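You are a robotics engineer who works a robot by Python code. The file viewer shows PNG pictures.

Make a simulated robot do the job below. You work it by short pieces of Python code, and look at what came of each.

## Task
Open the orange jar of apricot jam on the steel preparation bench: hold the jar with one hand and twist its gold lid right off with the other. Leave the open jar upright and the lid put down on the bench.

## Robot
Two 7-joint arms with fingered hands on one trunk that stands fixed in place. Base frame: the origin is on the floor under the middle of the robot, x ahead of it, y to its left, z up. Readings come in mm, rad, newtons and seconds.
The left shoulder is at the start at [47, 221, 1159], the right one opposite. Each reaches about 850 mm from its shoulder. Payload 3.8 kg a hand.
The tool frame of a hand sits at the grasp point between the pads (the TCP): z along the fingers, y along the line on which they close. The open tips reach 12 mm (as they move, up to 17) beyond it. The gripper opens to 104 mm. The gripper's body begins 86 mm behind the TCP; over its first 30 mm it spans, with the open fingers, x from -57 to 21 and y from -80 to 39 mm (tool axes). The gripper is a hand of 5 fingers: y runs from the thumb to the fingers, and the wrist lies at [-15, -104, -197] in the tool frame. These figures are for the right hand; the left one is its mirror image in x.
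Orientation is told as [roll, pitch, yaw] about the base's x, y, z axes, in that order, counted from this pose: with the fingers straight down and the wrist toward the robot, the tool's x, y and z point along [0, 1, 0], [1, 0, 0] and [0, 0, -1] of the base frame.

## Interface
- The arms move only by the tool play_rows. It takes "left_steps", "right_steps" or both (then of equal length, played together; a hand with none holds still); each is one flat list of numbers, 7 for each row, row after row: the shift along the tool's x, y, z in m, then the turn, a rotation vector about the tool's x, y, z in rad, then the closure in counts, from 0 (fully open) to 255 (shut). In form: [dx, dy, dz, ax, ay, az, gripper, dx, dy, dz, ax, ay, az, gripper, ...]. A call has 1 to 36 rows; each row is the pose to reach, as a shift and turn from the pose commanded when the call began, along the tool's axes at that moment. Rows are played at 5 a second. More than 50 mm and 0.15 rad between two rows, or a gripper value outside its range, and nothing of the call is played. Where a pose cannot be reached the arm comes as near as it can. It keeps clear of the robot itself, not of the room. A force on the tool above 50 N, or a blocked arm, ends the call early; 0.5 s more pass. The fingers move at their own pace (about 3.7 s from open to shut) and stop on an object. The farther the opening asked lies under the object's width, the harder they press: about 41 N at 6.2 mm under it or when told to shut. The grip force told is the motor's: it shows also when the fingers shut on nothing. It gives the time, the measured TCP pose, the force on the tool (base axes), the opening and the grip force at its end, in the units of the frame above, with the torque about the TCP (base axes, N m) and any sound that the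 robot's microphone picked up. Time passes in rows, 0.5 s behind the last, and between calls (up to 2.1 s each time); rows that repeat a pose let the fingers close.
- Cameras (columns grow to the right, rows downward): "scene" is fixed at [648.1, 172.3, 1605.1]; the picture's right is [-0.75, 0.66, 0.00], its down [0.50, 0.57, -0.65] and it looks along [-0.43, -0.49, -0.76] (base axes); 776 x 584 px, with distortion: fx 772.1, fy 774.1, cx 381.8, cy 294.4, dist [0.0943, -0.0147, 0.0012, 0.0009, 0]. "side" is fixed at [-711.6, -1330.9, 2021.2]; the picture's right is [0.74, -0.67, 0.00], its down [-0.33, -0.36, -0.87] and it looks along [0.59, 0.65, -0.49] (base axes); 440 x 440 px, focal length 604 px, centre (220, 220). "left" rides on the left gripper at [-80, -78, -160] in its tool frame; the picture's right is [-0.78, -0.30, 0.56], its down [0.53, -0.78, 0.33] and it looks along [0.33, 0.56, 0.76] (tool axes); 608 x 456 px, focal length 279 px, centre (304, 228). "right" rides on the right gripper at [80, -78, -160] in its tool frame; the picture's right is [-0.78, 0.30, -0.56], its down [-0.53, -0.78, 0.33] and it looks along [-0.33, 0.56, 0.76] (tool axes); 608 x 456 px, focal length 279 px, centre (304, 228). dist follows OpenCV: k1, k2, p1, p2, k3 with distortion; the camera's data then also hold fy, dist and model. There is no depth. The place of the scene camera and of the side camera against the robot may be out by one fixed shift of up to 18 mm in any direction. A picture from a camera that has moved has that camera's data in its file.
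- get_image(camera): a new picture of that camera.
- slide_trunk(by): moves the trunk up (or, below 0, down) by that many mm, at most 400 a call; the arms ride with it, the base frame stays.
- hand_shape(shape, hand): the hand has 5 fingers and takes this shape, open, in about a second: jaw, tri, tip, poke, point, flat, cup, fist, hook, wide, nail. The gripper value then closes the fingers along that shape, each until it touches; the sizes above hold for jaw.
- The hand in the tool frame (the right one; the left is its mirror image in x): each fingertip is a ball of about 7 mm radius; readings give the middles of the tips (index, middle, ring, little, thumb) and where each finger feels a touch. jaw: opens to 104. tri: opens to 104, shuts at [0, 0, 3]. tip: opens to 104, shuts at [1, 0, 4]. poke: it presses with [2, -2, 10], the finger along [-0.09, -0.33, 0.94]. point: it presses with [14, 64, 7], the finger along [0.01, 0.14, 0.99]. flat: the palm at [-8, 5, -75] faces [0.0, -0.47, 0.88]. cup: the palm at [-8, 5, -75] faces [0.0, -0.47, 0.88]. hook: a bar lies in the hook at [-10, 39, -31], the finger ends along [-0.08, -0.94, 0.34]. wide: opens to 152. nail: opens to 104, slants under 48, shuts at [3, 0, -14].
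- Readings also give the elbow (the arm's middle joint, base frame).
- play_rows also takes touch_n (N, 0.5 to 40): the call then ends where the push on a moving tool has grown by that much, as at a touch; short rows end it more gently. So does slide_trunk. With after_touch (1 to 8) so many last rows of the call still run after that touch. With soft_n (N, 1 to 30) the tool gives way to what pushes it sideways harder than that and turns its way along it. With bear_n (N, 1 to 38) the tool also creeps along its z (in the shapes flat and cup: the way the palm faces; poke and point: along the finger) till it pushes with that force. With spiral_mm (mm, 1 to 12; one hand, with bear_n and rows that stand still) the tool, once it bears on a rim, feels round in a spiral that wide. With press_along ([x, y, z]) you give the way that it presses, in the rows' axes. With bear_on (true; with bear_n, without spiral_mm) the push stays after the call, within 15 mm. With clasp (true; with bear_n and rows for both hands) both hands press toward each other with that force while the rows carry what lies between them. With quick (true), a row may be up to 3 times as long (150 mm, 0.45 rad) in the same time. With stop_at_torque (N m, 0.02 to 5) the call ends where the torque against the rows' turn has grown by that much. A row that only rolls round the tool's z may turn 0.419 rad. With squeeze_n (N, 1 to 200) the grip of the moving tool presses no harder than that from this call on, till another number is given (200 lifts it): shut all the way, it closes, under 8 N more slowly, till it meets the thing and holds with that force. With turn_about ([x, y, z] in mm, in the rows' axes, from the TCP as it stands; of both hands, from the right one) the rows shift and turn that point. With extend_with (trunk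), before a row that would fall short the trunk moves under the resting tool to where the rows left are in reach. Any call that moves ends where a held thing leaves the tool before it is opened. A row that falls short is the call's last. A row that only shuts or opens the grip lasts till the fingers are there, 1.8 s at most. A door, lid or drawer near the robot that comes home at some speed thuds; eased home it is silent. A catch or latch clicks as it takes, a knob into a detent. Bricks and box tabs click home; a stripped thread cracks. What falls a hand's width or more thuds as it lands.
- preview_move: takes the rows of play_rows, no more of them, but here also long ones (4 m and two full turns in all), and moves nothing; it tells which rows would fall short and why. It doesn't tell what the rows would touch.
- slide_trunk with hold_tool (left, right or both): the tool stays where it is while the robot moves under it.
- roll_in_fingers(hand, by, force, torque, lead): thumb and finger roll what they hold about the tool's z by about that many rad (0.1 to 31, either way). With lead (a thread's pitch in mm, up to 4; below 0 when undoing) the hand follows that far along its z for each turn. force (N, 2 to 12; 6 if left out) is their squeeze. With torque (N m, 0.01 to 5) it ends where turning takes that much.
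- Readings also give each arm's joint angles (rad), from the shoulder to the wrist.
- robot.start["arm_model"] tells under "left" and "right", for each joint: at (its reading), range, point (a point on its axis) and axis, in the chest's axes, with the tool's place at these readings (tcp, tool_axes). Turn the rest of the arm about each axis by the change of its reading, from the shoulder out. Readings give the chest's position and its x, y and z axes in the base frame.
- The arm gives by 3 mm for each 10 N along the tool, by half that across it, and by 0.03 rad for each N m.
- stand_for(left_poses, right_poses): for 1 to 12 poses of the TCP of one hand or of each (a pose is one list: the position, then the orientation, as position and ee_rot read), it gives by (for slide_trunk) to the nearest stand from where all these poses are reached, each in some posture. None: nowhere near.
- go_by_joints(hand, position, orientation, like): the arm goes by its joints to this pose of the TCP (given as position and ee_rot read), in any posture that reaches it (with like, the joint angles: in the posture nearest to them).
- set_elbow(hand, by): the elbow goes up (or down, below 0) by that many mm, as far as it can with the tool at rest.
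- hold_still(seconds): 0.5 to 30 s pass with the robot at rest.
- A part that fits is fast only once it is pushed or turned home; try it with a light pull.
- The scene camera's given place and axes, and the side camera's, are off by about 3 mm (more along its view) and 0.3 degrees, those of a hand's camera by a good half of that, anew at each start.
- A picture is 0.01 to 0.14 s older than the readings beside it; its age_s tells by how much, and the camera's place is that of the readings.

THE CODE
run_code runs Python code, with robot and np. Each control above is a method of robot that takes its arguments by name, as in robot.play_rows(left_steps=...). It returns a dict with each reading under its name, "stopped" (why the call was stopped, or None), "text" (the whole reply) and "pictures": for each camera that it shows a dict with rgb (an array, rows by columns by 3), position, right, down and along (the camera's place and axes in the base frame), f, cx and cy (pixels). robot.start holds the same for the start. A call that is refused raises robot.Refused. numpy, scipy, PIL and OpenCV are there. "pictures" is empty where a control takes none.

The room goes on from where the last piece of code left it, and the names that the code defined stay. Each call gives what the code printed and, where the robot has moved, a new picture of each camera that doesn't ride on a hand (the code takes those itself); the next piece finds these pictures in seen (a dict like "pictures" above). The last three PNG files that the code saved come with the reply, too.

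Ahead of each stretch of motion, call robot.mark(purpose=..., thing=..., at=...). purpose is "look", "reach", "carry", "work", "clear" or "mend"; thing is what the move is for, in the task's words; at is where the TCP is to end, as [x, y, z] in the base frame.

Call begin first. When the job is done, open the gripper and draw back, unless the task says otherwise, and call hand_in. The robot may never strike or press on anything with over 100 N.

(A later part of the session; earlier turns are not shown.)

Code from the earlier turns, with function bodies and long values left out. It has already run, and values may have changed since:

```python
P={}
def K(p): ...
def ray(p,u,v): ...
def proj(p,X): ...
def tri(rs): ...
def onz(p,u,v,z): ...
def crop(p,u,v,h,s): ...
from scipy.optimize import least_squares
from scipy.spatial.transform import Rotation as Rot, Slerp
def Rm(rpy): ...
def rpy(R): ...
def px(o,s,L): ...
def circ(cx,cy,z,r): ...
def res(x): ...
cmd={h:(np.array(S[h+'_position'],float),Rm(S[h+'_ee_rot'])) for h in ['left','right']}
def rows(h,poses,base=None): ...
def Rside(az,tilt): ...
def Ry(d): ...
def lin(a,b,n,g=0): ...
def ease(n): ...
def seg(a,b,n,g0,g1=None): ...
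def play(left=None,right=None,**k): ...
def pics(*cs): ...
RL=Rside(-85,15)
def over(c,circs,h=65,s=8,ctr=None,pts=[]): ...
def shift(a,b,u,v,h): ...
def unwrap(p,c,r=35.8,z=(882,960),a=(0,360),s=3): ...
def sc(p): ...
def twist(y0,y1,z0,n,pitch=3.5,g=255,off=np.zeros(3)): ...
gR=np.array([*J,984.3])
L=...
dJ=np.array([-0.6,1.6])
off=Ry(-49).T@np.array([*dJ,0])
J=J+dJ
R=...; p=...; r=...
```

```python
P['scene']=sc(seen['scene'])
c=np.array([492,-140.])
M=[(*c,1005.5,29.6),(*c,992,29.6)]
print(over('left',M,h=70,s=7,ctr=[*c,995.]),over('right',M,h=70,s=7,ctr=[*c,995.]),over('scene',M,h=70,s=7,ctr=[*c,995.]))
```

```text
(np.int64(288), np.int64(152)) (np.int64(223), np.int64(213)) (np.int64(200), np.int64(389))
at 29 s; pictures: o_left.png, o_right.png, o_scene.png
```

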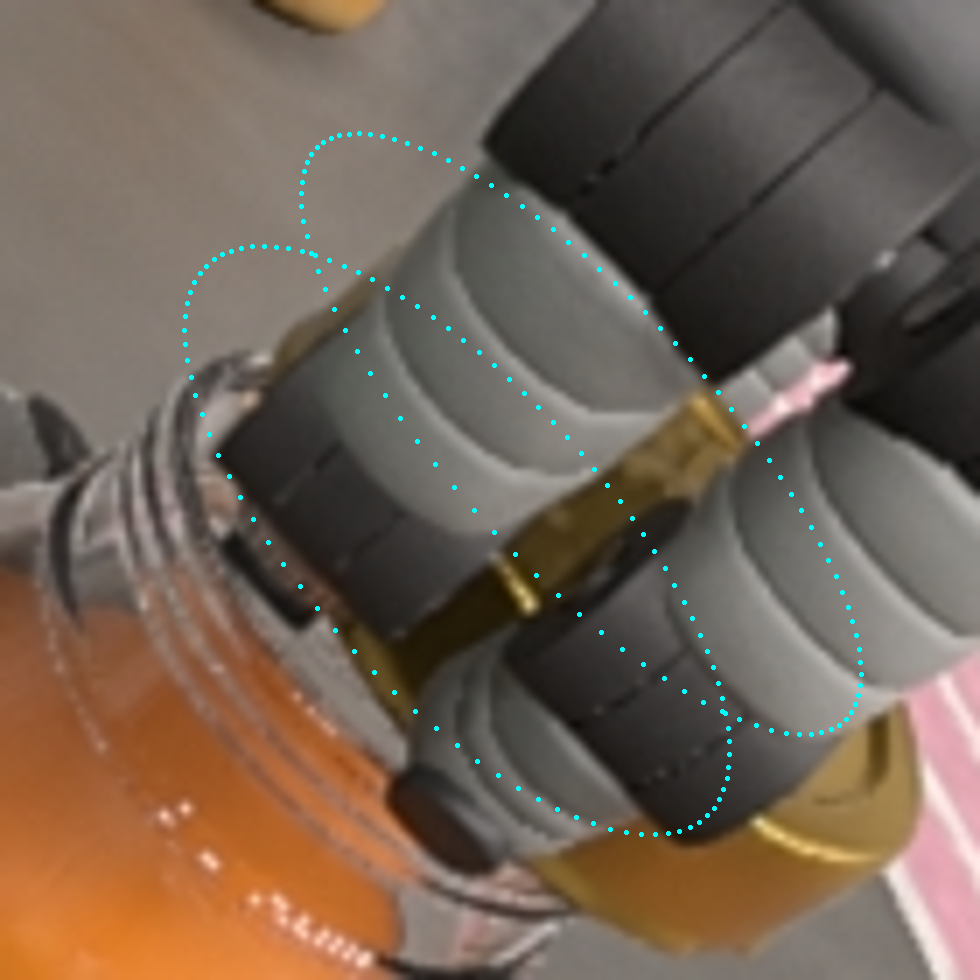

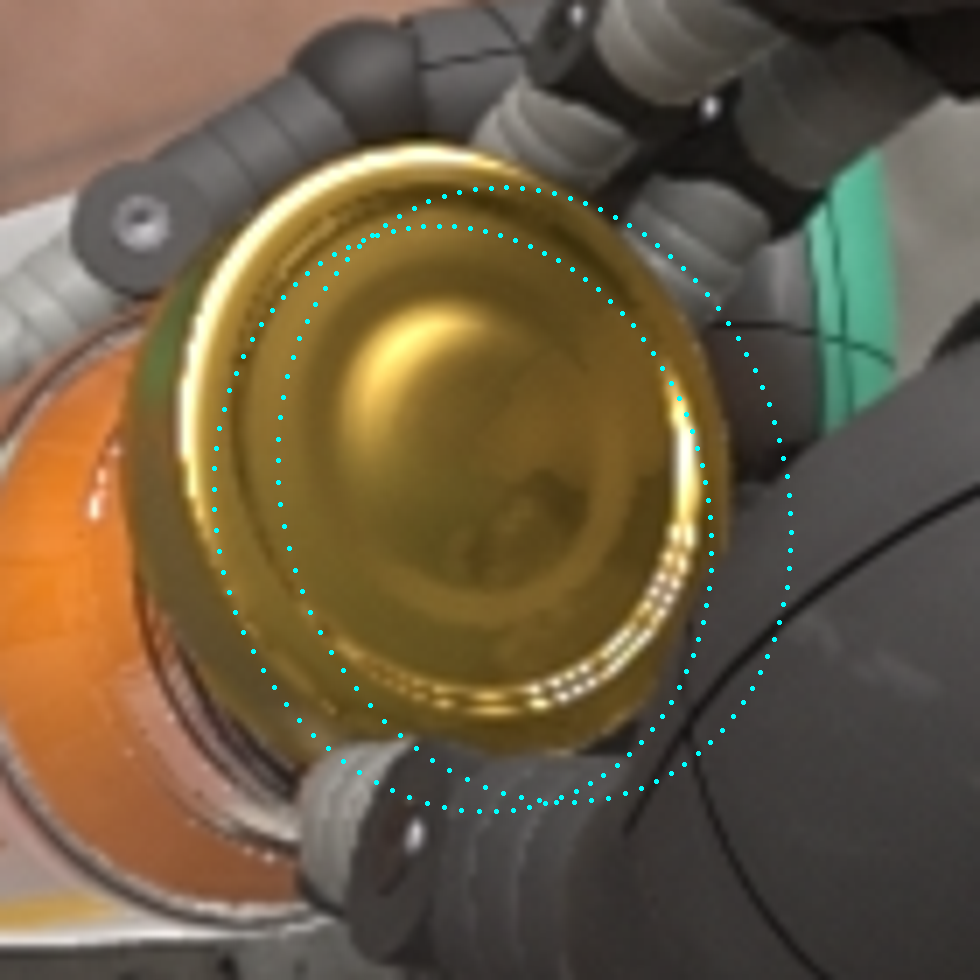

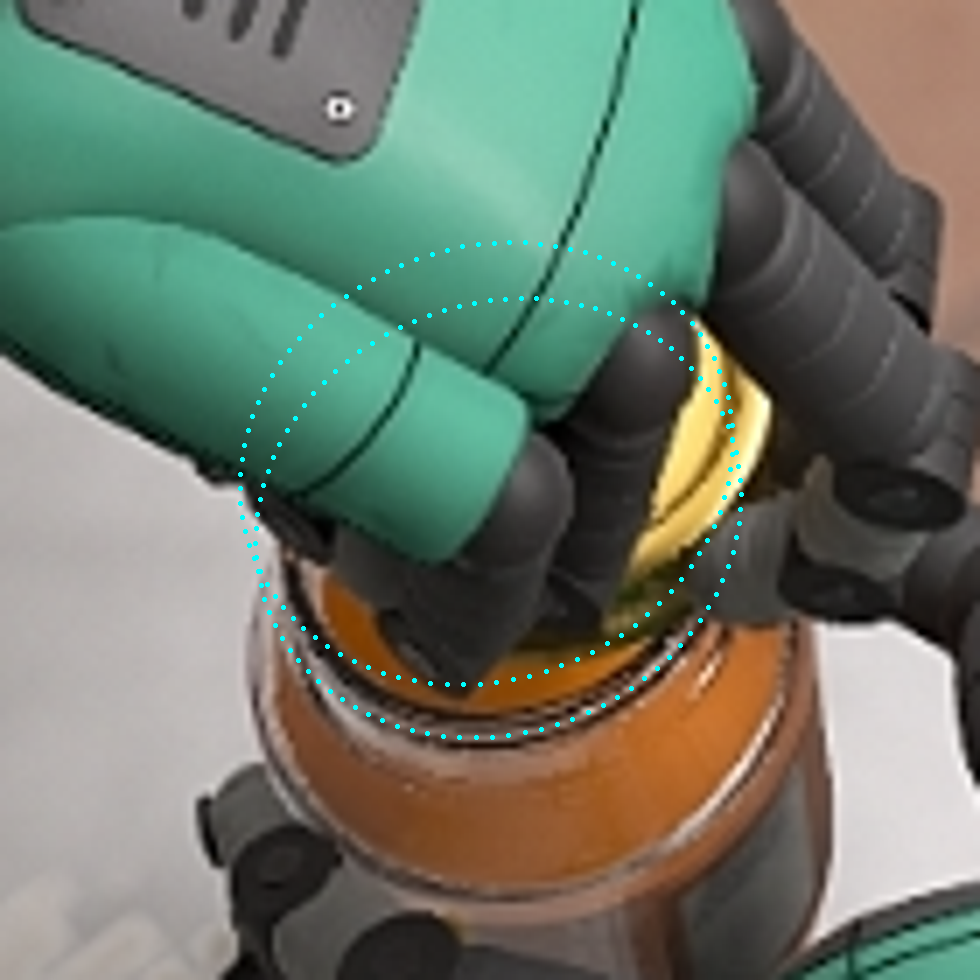

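```python
old=P['right'];rr=robot.get_image(camera='right');P['right']=rr['pictures']['right'];print(rr['text'][:200])
print(shift(old,P['right'],286,276,36))
ob={'right':dict(top=px((223,213),7,[(215,245),(300,170),(420,140),(550,175),(660,265),(725,420),(720,570),(640,715)]),
  lb=px((223,213),7,[(140,350),(120,450),(145,580),(205,690),(285,765)])),
 'left':dict(top=px((288,152),7,[(900,700),(922,790),(900,850),(720,400)]),lb=px((288,152),7,[(540,870),(610,925),(700,952),(400,710),(272,370)]))}
def res2(x):
    Rl=Rot.from_rotvec([x[3],x[4],0]).as_matrix();out=[]
    for c in ob:
        for k,z in dict(top=13,lb=0).items():
            q=proj(P[c],circ(0,0,z,29.6)@Rl.T+x[:3])
            for u in ob[c][k]:
                i=np.linalg.norm(q-u,axis=1).argmin();t=q[(i+1)%1439]-q[i-1 if i else 1438];t/=np.linalg.norm(t)
                out.append(t[0]*(u-q[i])[1]-t[1]*(u-q[i])[0])
    return out
g=least_squares(res2,[485,-146,992,0,0]);print(g.x[:3],np.degrees(g.x[3:]),np.std(g.fun),cmd['right'][0])
print('in tool',cmd['right'][1].T@(g.x[:3]-cmd['right'][0]))
def bez(pts,s):
    pts=[np.array(p,float) for p in pts]
    while len(pts)>1: pts=[a+(b-a)*s for a,b in zip(pts,pts[1:])]
    return pts[0]
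p0=cmd['right'][0];T=np.array([525,-295,905.])
Lc=[(bez([p0,p0+[0,0,55],[T[0],T[1]-10,1075],[T[0],T[1],985],T],s),Ry(129+(60-129)*s),255) for s in ease(14)]
for p,R,_ in Lc: print(p.round(),round(np.linalg.norm(p[:2]-J)))
print(robot.preview_move(right_steps=rows('right',Lc))['text'])
```

```text
taken
(array([0., 0.]), 0.9983569979667664)
[ 485.28212071 -145.99527583  991.47797508] [ 2.49678024 -4.34356518] 0.7763256648300532 [ 490.3562047  -140.38003498 1001.27777778]
in tool [ 7.47708945 -1.17063723  9.79980269]
[ 491. -141. 1009.] 1
[ 492. -147. 1018.] 5
[ 494. -159. 1029.] 17
[ 498. -177. 1037.] 36
[ 503. -201. 1042.] 60
[ 509. -227. 1041.] 86
[ 514. -250. 1033.] 111
[ 519. -270. 1018.] 131
[ 522. -283.  999.] 144
[ 524. -291.  976.] 152
[ 525. -294.  953.] 156
[ 525. -295.  933.] 157
[ 525. -295.  916.] 157
[ 525. -295.  905.] 157
every row is in reach
right fingertips at the last pose, as now bent (base frame): [[534.0, -261.0, 902.0], [548.0, -273.0, 902.0], [545.0, -311.0, 972.0], [555.0, -318.0, 977.0], [509.0, -323.0, 903.0]]
at 29 s; pictures: scene, side
```

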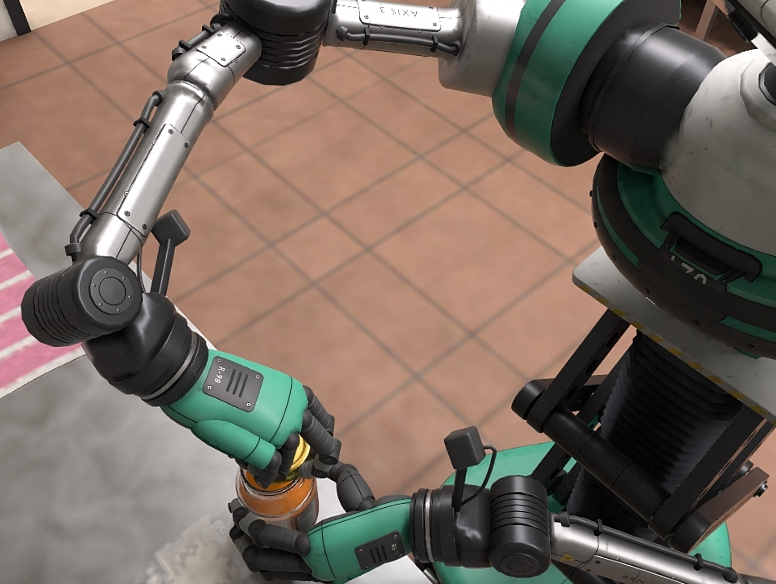

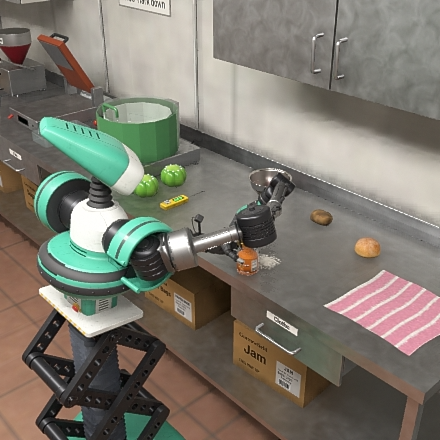

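```python
T=np.array([530,-290,904.])
Lc=[(bez([p0,p0+[0,0,55],[T[0],T[1]-10,1070],[T[0],T[1],985],T],s),Ry(129+(50-129)*s),255) for s in ease(14)]
robot.mark(purpose='carry',thing='gold lid',at=[530.,-290.,892.])
r=play(right=Lc,squeeze_n=18)
if not r['stopped']:
    r=play(right=[(T-[0,0,d],Ry(50),255) for d in (4,7,9,11,13,15,17,19)],touch_n=2.5)
pics('left','right')
```

```text
t: 32.2
left_position: [491.3, -149.0, 936.2]
left_ee_rot: [-1.308, -0.001, 0.088]
left_contact_force: [-1.2, -0.8, -0.2]
left_wrist_torque: [0.09, 0.01, 0.0]
left_gripper_width: 53.0
left_grasp_force: 40.5
left_shape: jaw
left_fingertips: [[-5.0, 39.3, 3.7], [10.5, 41.3, 2.3], [27.6, 41.4, -1.2], [41.6, 40.1, -12.7], [-0.5, -36.1, 3.1]]
left_touch: [[-4.7, 36.1, 0.1], [11.0, 37.0, 1.8], [26.3, 36.9, 0.3], -, [0.2, -32.8, -2.6]]
left_joint angles: [0.463, 0.265, -0.801, 1.874, 0.298, -0.539, 1.552]
left_elbow: [160.4, 276.7, 893.5]
right_position: [529.8, -291.2, 905.9]
right_ee_rot: [0.001, -0.002, 0.878]
right_contact_force: [-0.2, -0.4, -0.8]
right_wrist_torque: [-0.01, 0.02, 0.01]
right_gripper_width: 47.6
right_grasp_force: 18.3
right_shape: tri
right_fingertips: [[8.9, 33.4, 3.8], [-8.9, 29.8, 4.0], [-24.9, -4.0, -66.1], [-37.0, -5.7, -70.7], [-0.6, -35.5, 2.7]]
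right_touch: [[8.3, 30.0, 4.3], [-8.0, 26.6, 4.2], -, -, [-0.2, -29.8, 3.3]]
right_joint angles: [-0.922, 2.005, 0.752, 1.667, 2.21, -0.677, -0.744]
right_elbow: [181.0, -478.7, 1212.0]
right joints allow a turn about the tool's z of: [0.349, -1.396]
trunk travel left (down, up): [-236.0, 220.0]
chest position: [7.5, -0.2, 1162.4]
chest axes: [[0.9917, 0.0, -0.1287], [0.0, 1.0, 0.0001], [0.1287, -0.0001, 0.9917]]
t: 34.3
left_position: [491.3, -149.0, 936.3]
left_ee_rot: [-1.308, -0.001, 0.086]
left_contact_force: [0.3, 0.1, 0.7]
left_wrist_torque: [0.14, -0.04, 0.03]
left_gripper_width: 53.0
left_grasp_force: 40.8
left_shape: jaw
left_fingertips: [[-6.1, 39.6, 4.2], [10.5, 41.3, 2.3], [26.9, 41.0, -0.3], [41.6, 40.1, -12.7], [-0.5, -36.1, 3.1]]
left_touch: [[-5.0, 35.9, -0.1], [11.1, 37.2, 1.7], [27.3, 36.2, 0.4], -, [-0.5, -32.9, -2.5]]
left_joint angles: [0.463, 0.265, -0.801, 1.874, 0.3, -0.539, 1.55]
left_elbow: [162.4, 278.0, 892.5]
right_position: [532.0, -289.9, 891.7]
right_ee_rot: [0.001, -0.003, 0.87]
right_contact_force: [0.1, -0.4, 1.5]
right_wrist_torque: [0.03, -0.01, -0.03]
right_gripper_width: 48.2
right_grasp_force: 18.0
right_shape: tri
right_fingertips: [[8.9, 33.4, 3.8], [-9.4, 31.5, 3.8], [-24.9, -4.0, -66.1], [-37.0, -5.7, -70.7], [-0.6, -34.1, 3.8]]
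right_touch: [[7.9, 29.8, 4.0], [-8.6, 26.7, 4.6], -, -, [-1.2, -30.2, 3.1]]
right_joint angles: [-0.902, 2.035, 0.679, 1.667, 2.262, -0.618, -0.775]
right_elbow: [188.1, -472.6, 1212.4]
right joints allow a turn about the tool's z of: [0.349, -1.222]
trunk travel left (down, up): [-235.0, 221.0]
chest position: [7.5, -0.1, 1162.1]
chest axes: [[0.9917, 0.0, -0.1289], [0.0, 1.0, 0.0001], [0.1289, -0.0001, 0.9917]]
stopped in row 8 (right hand): the force on the tool changed by as much as was asked; the commanded pose now lies on the row's line, as far along as the tool got
at 34 s; pictures: scene, side, left.png, right.png
```

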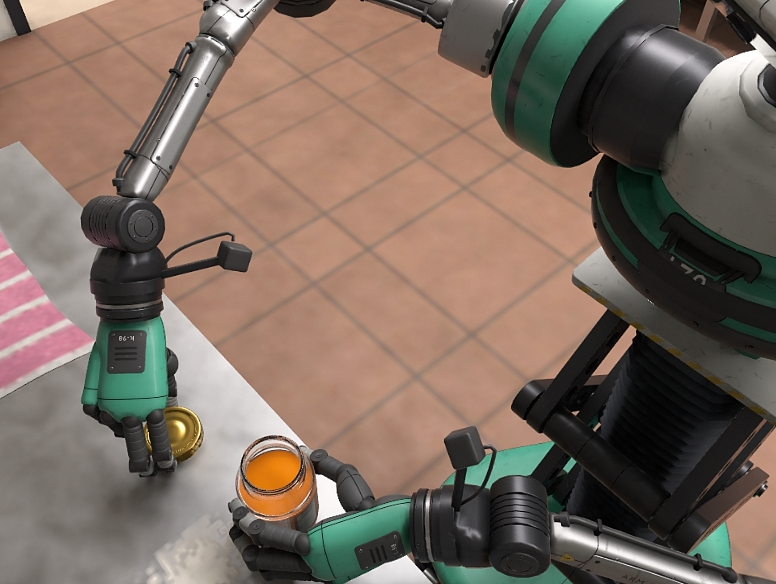

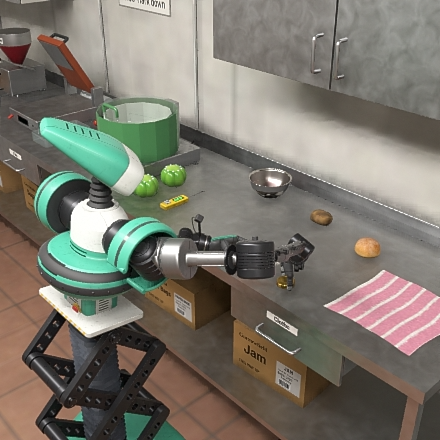

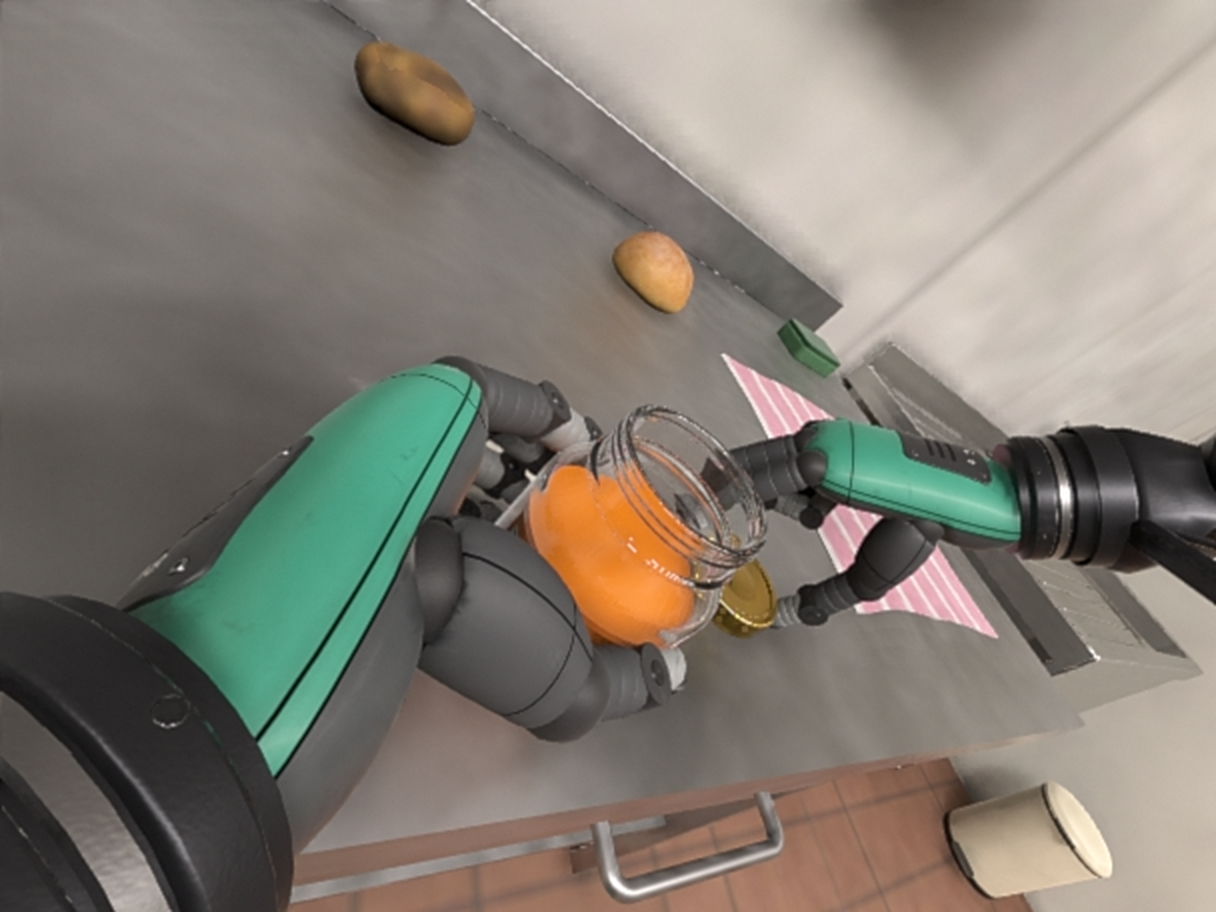

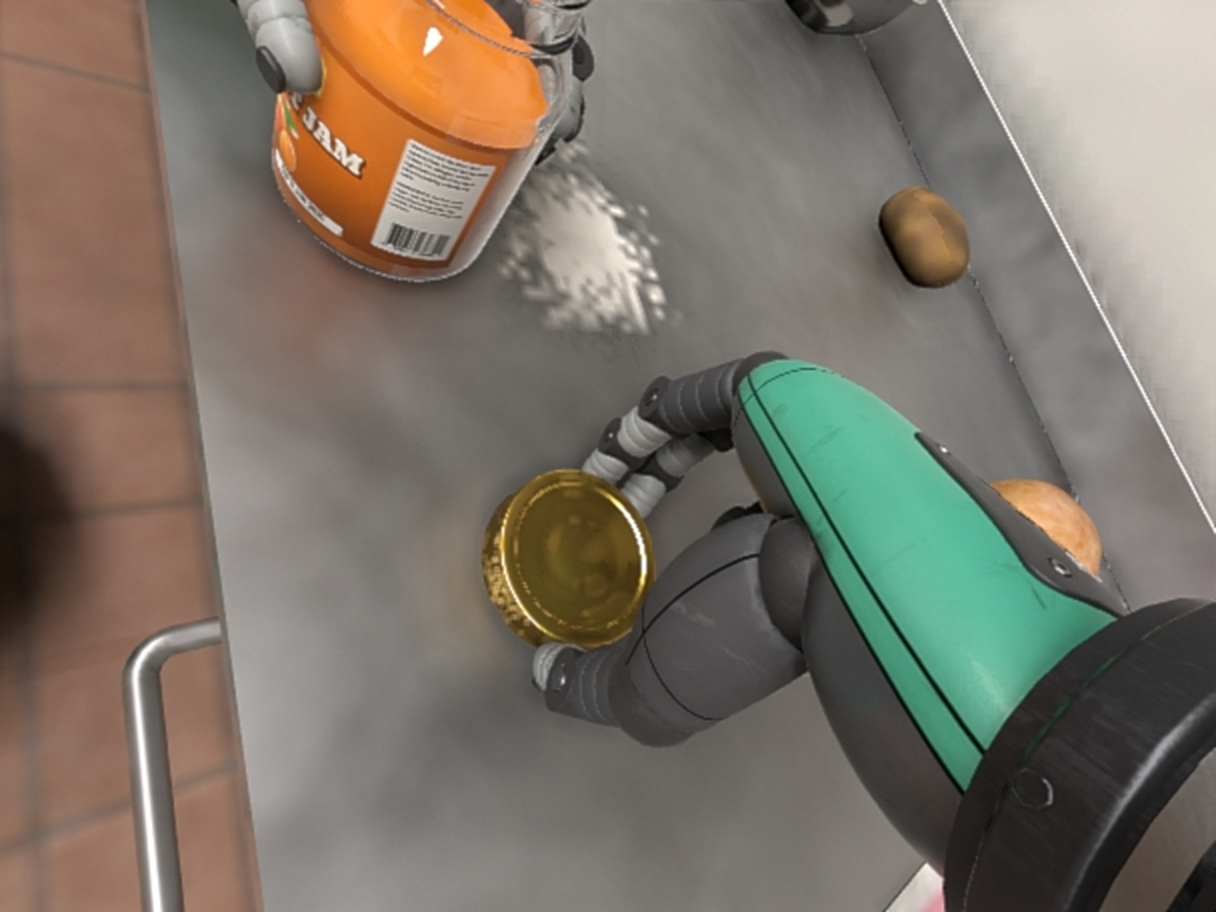

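```python
pl,Rl_=cmd['left'];pr,Rr_=cmd['right']
eL=pl-RL[:,2]*150+[0,0,45];eR=pr+[-20,-30,160]
robot.mark(purpose='clear',thing='gold lid and open jar',at=eR.tolist())
LL=[(pl,Rl_,5)]+[(bez([pl,pl-RL[:,2]*110,eL],s),Rl_,0) for s in ease(9)]
LR=[(pr,Rr_,50)]+[(bez([pr,pr+[0,0,90],eR],s),Rr_,max(0,50-25*i)) for i,s in enumerate(ease(9))]
r=play(left=LL,right=LR)
pics('left','right')
```

```text
t: 38.1
left_position: [477.9, -4.0, 1020.0]
left_ee_rot: [-1.312, -0.001, 0.086]
left_contact_force: [0.1, 0.3, 0.5]
left_wrist_torque: [0.06, -0.01, 0.0]
left_gripper_width: 100.7
left_grasp_force: 0.1
left_shape: jaw
left_fingertips: [[-6.5, 55.9, 4.3], [11.1, 58.6, 3.9], [26.4, 60.1, 0.2], [42.6, 56.8, -19.1], [0.4, -59.0, 2.3]]
left_joint angles: [0.49, 0.784, -0.597, 2.225, 0.738, -0.562, 1.581]
left_elbow: [147.6, 416.2, 960.3]
right_position: [509.8, -319.0, 1051.1]
right_ee_rot: [0.001, -0.002, 0.87]
right_contact_force: [0.8, 0.0, -0.3]
right_wrist_torque: [0.01, 0.01, -0.02]
right_gripper_width: 97.4
right_grasp_force: 0.0
right_shape: tri
right_fingertips: [[9.2, 57.3, 3.0], [-8.5, 59.2, 4.1], [-24.3, -7.7, -55.1], [-35.7, -8.2, -61.3], [0.3, -59.5, 1.9]]
right_joint angles: [-0.504, 1.916, 0.705, 1.691, 2.215, -1.033, -0.634]
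right_elbow: [131.7, -486.1, 1236.1]
left joints allow a turn about the tool's z of: [6.283, -2.094]
right joints allow a turn about the tool's z of: [3.142, -1.745]
trunk travel left (down, up): [-235.0, 221.0]
chest position: [6.6, 0.3, 1162.1]
chest axes: [[0.9916, 0.0, -0.1293], [0.0, 1.0, 0.0001], [0.1293, -0.0001, 0.9916]]
at 39 s; pictures: scene, side, left.png, right.png
```

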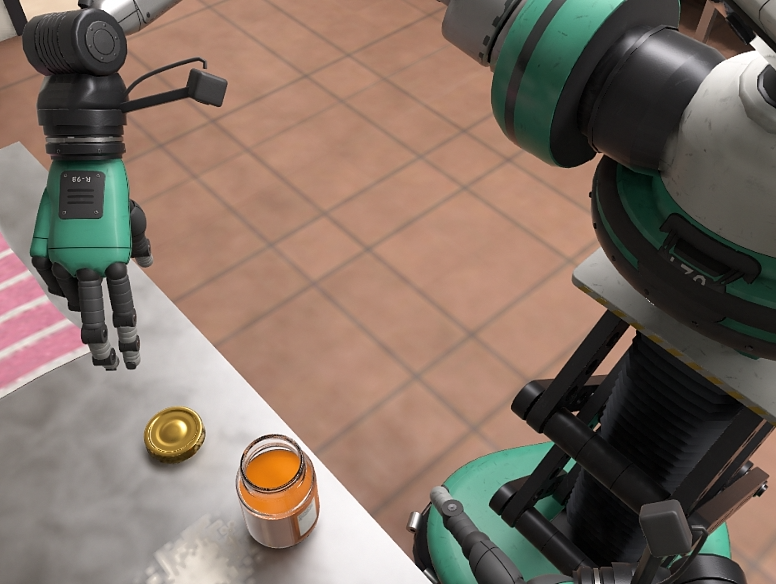

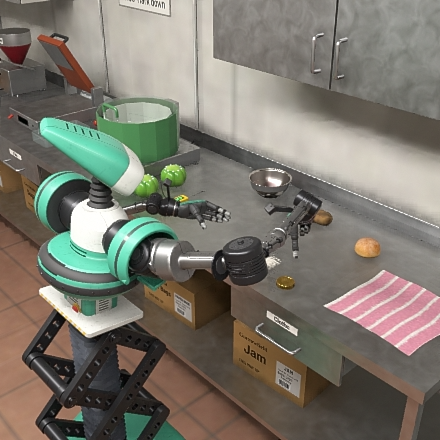

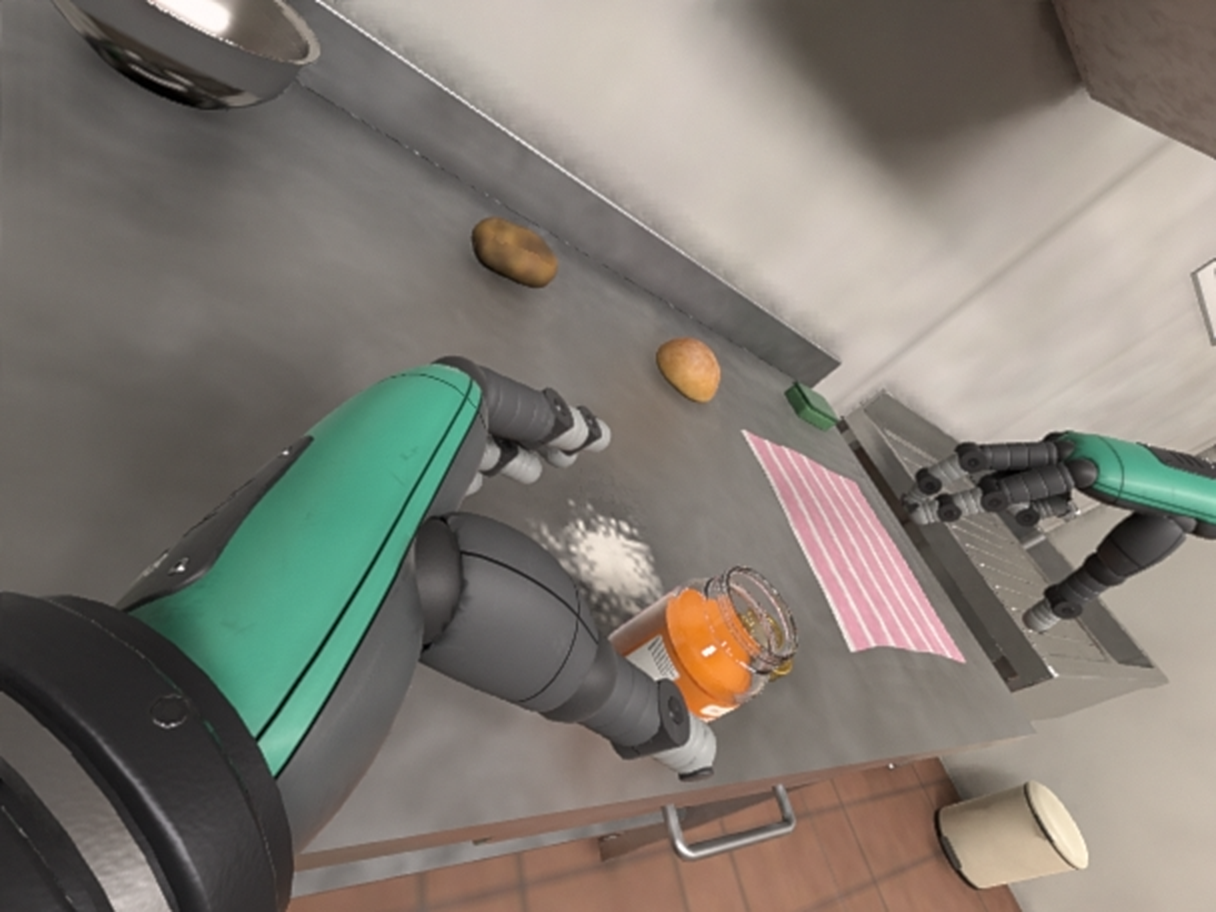

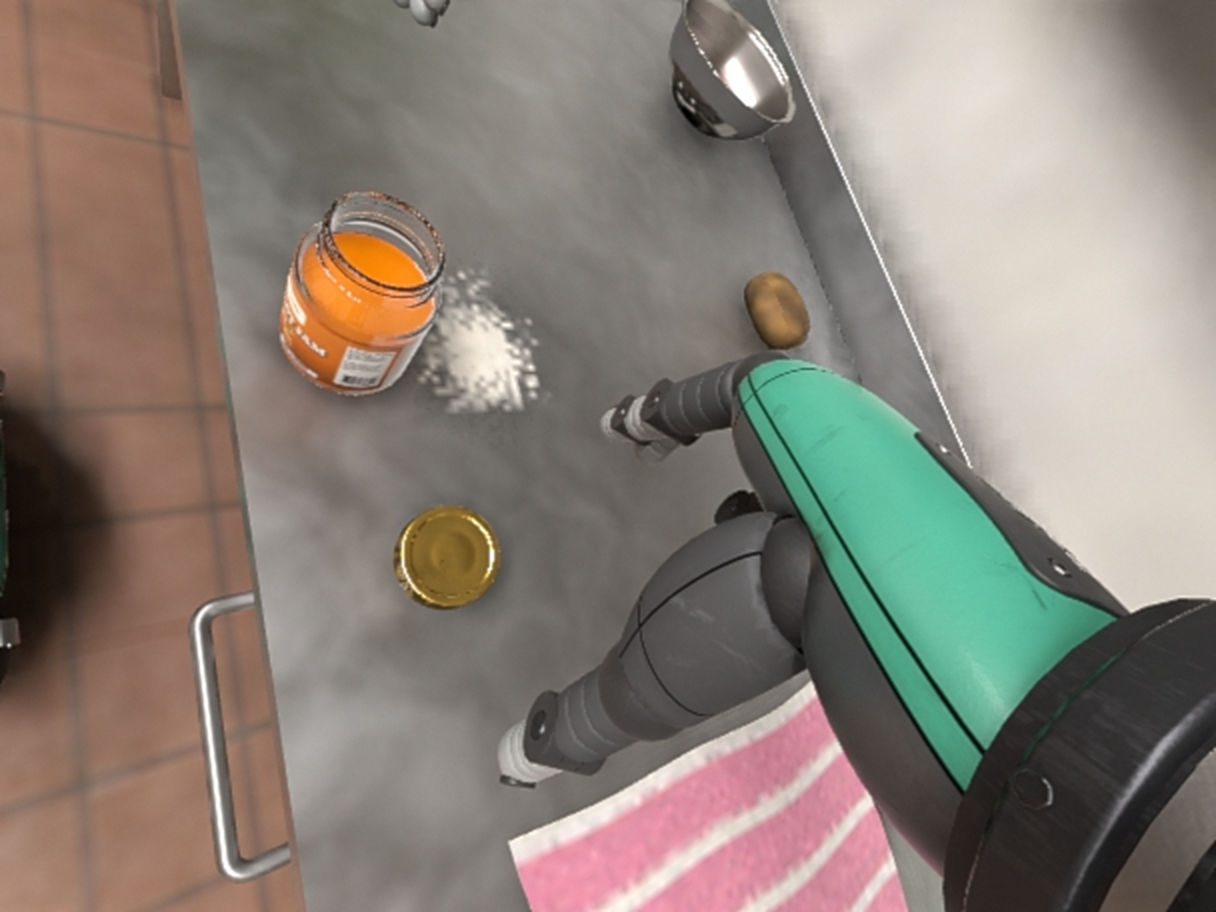

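Request:
hand_in()

```text
Handed in.
```

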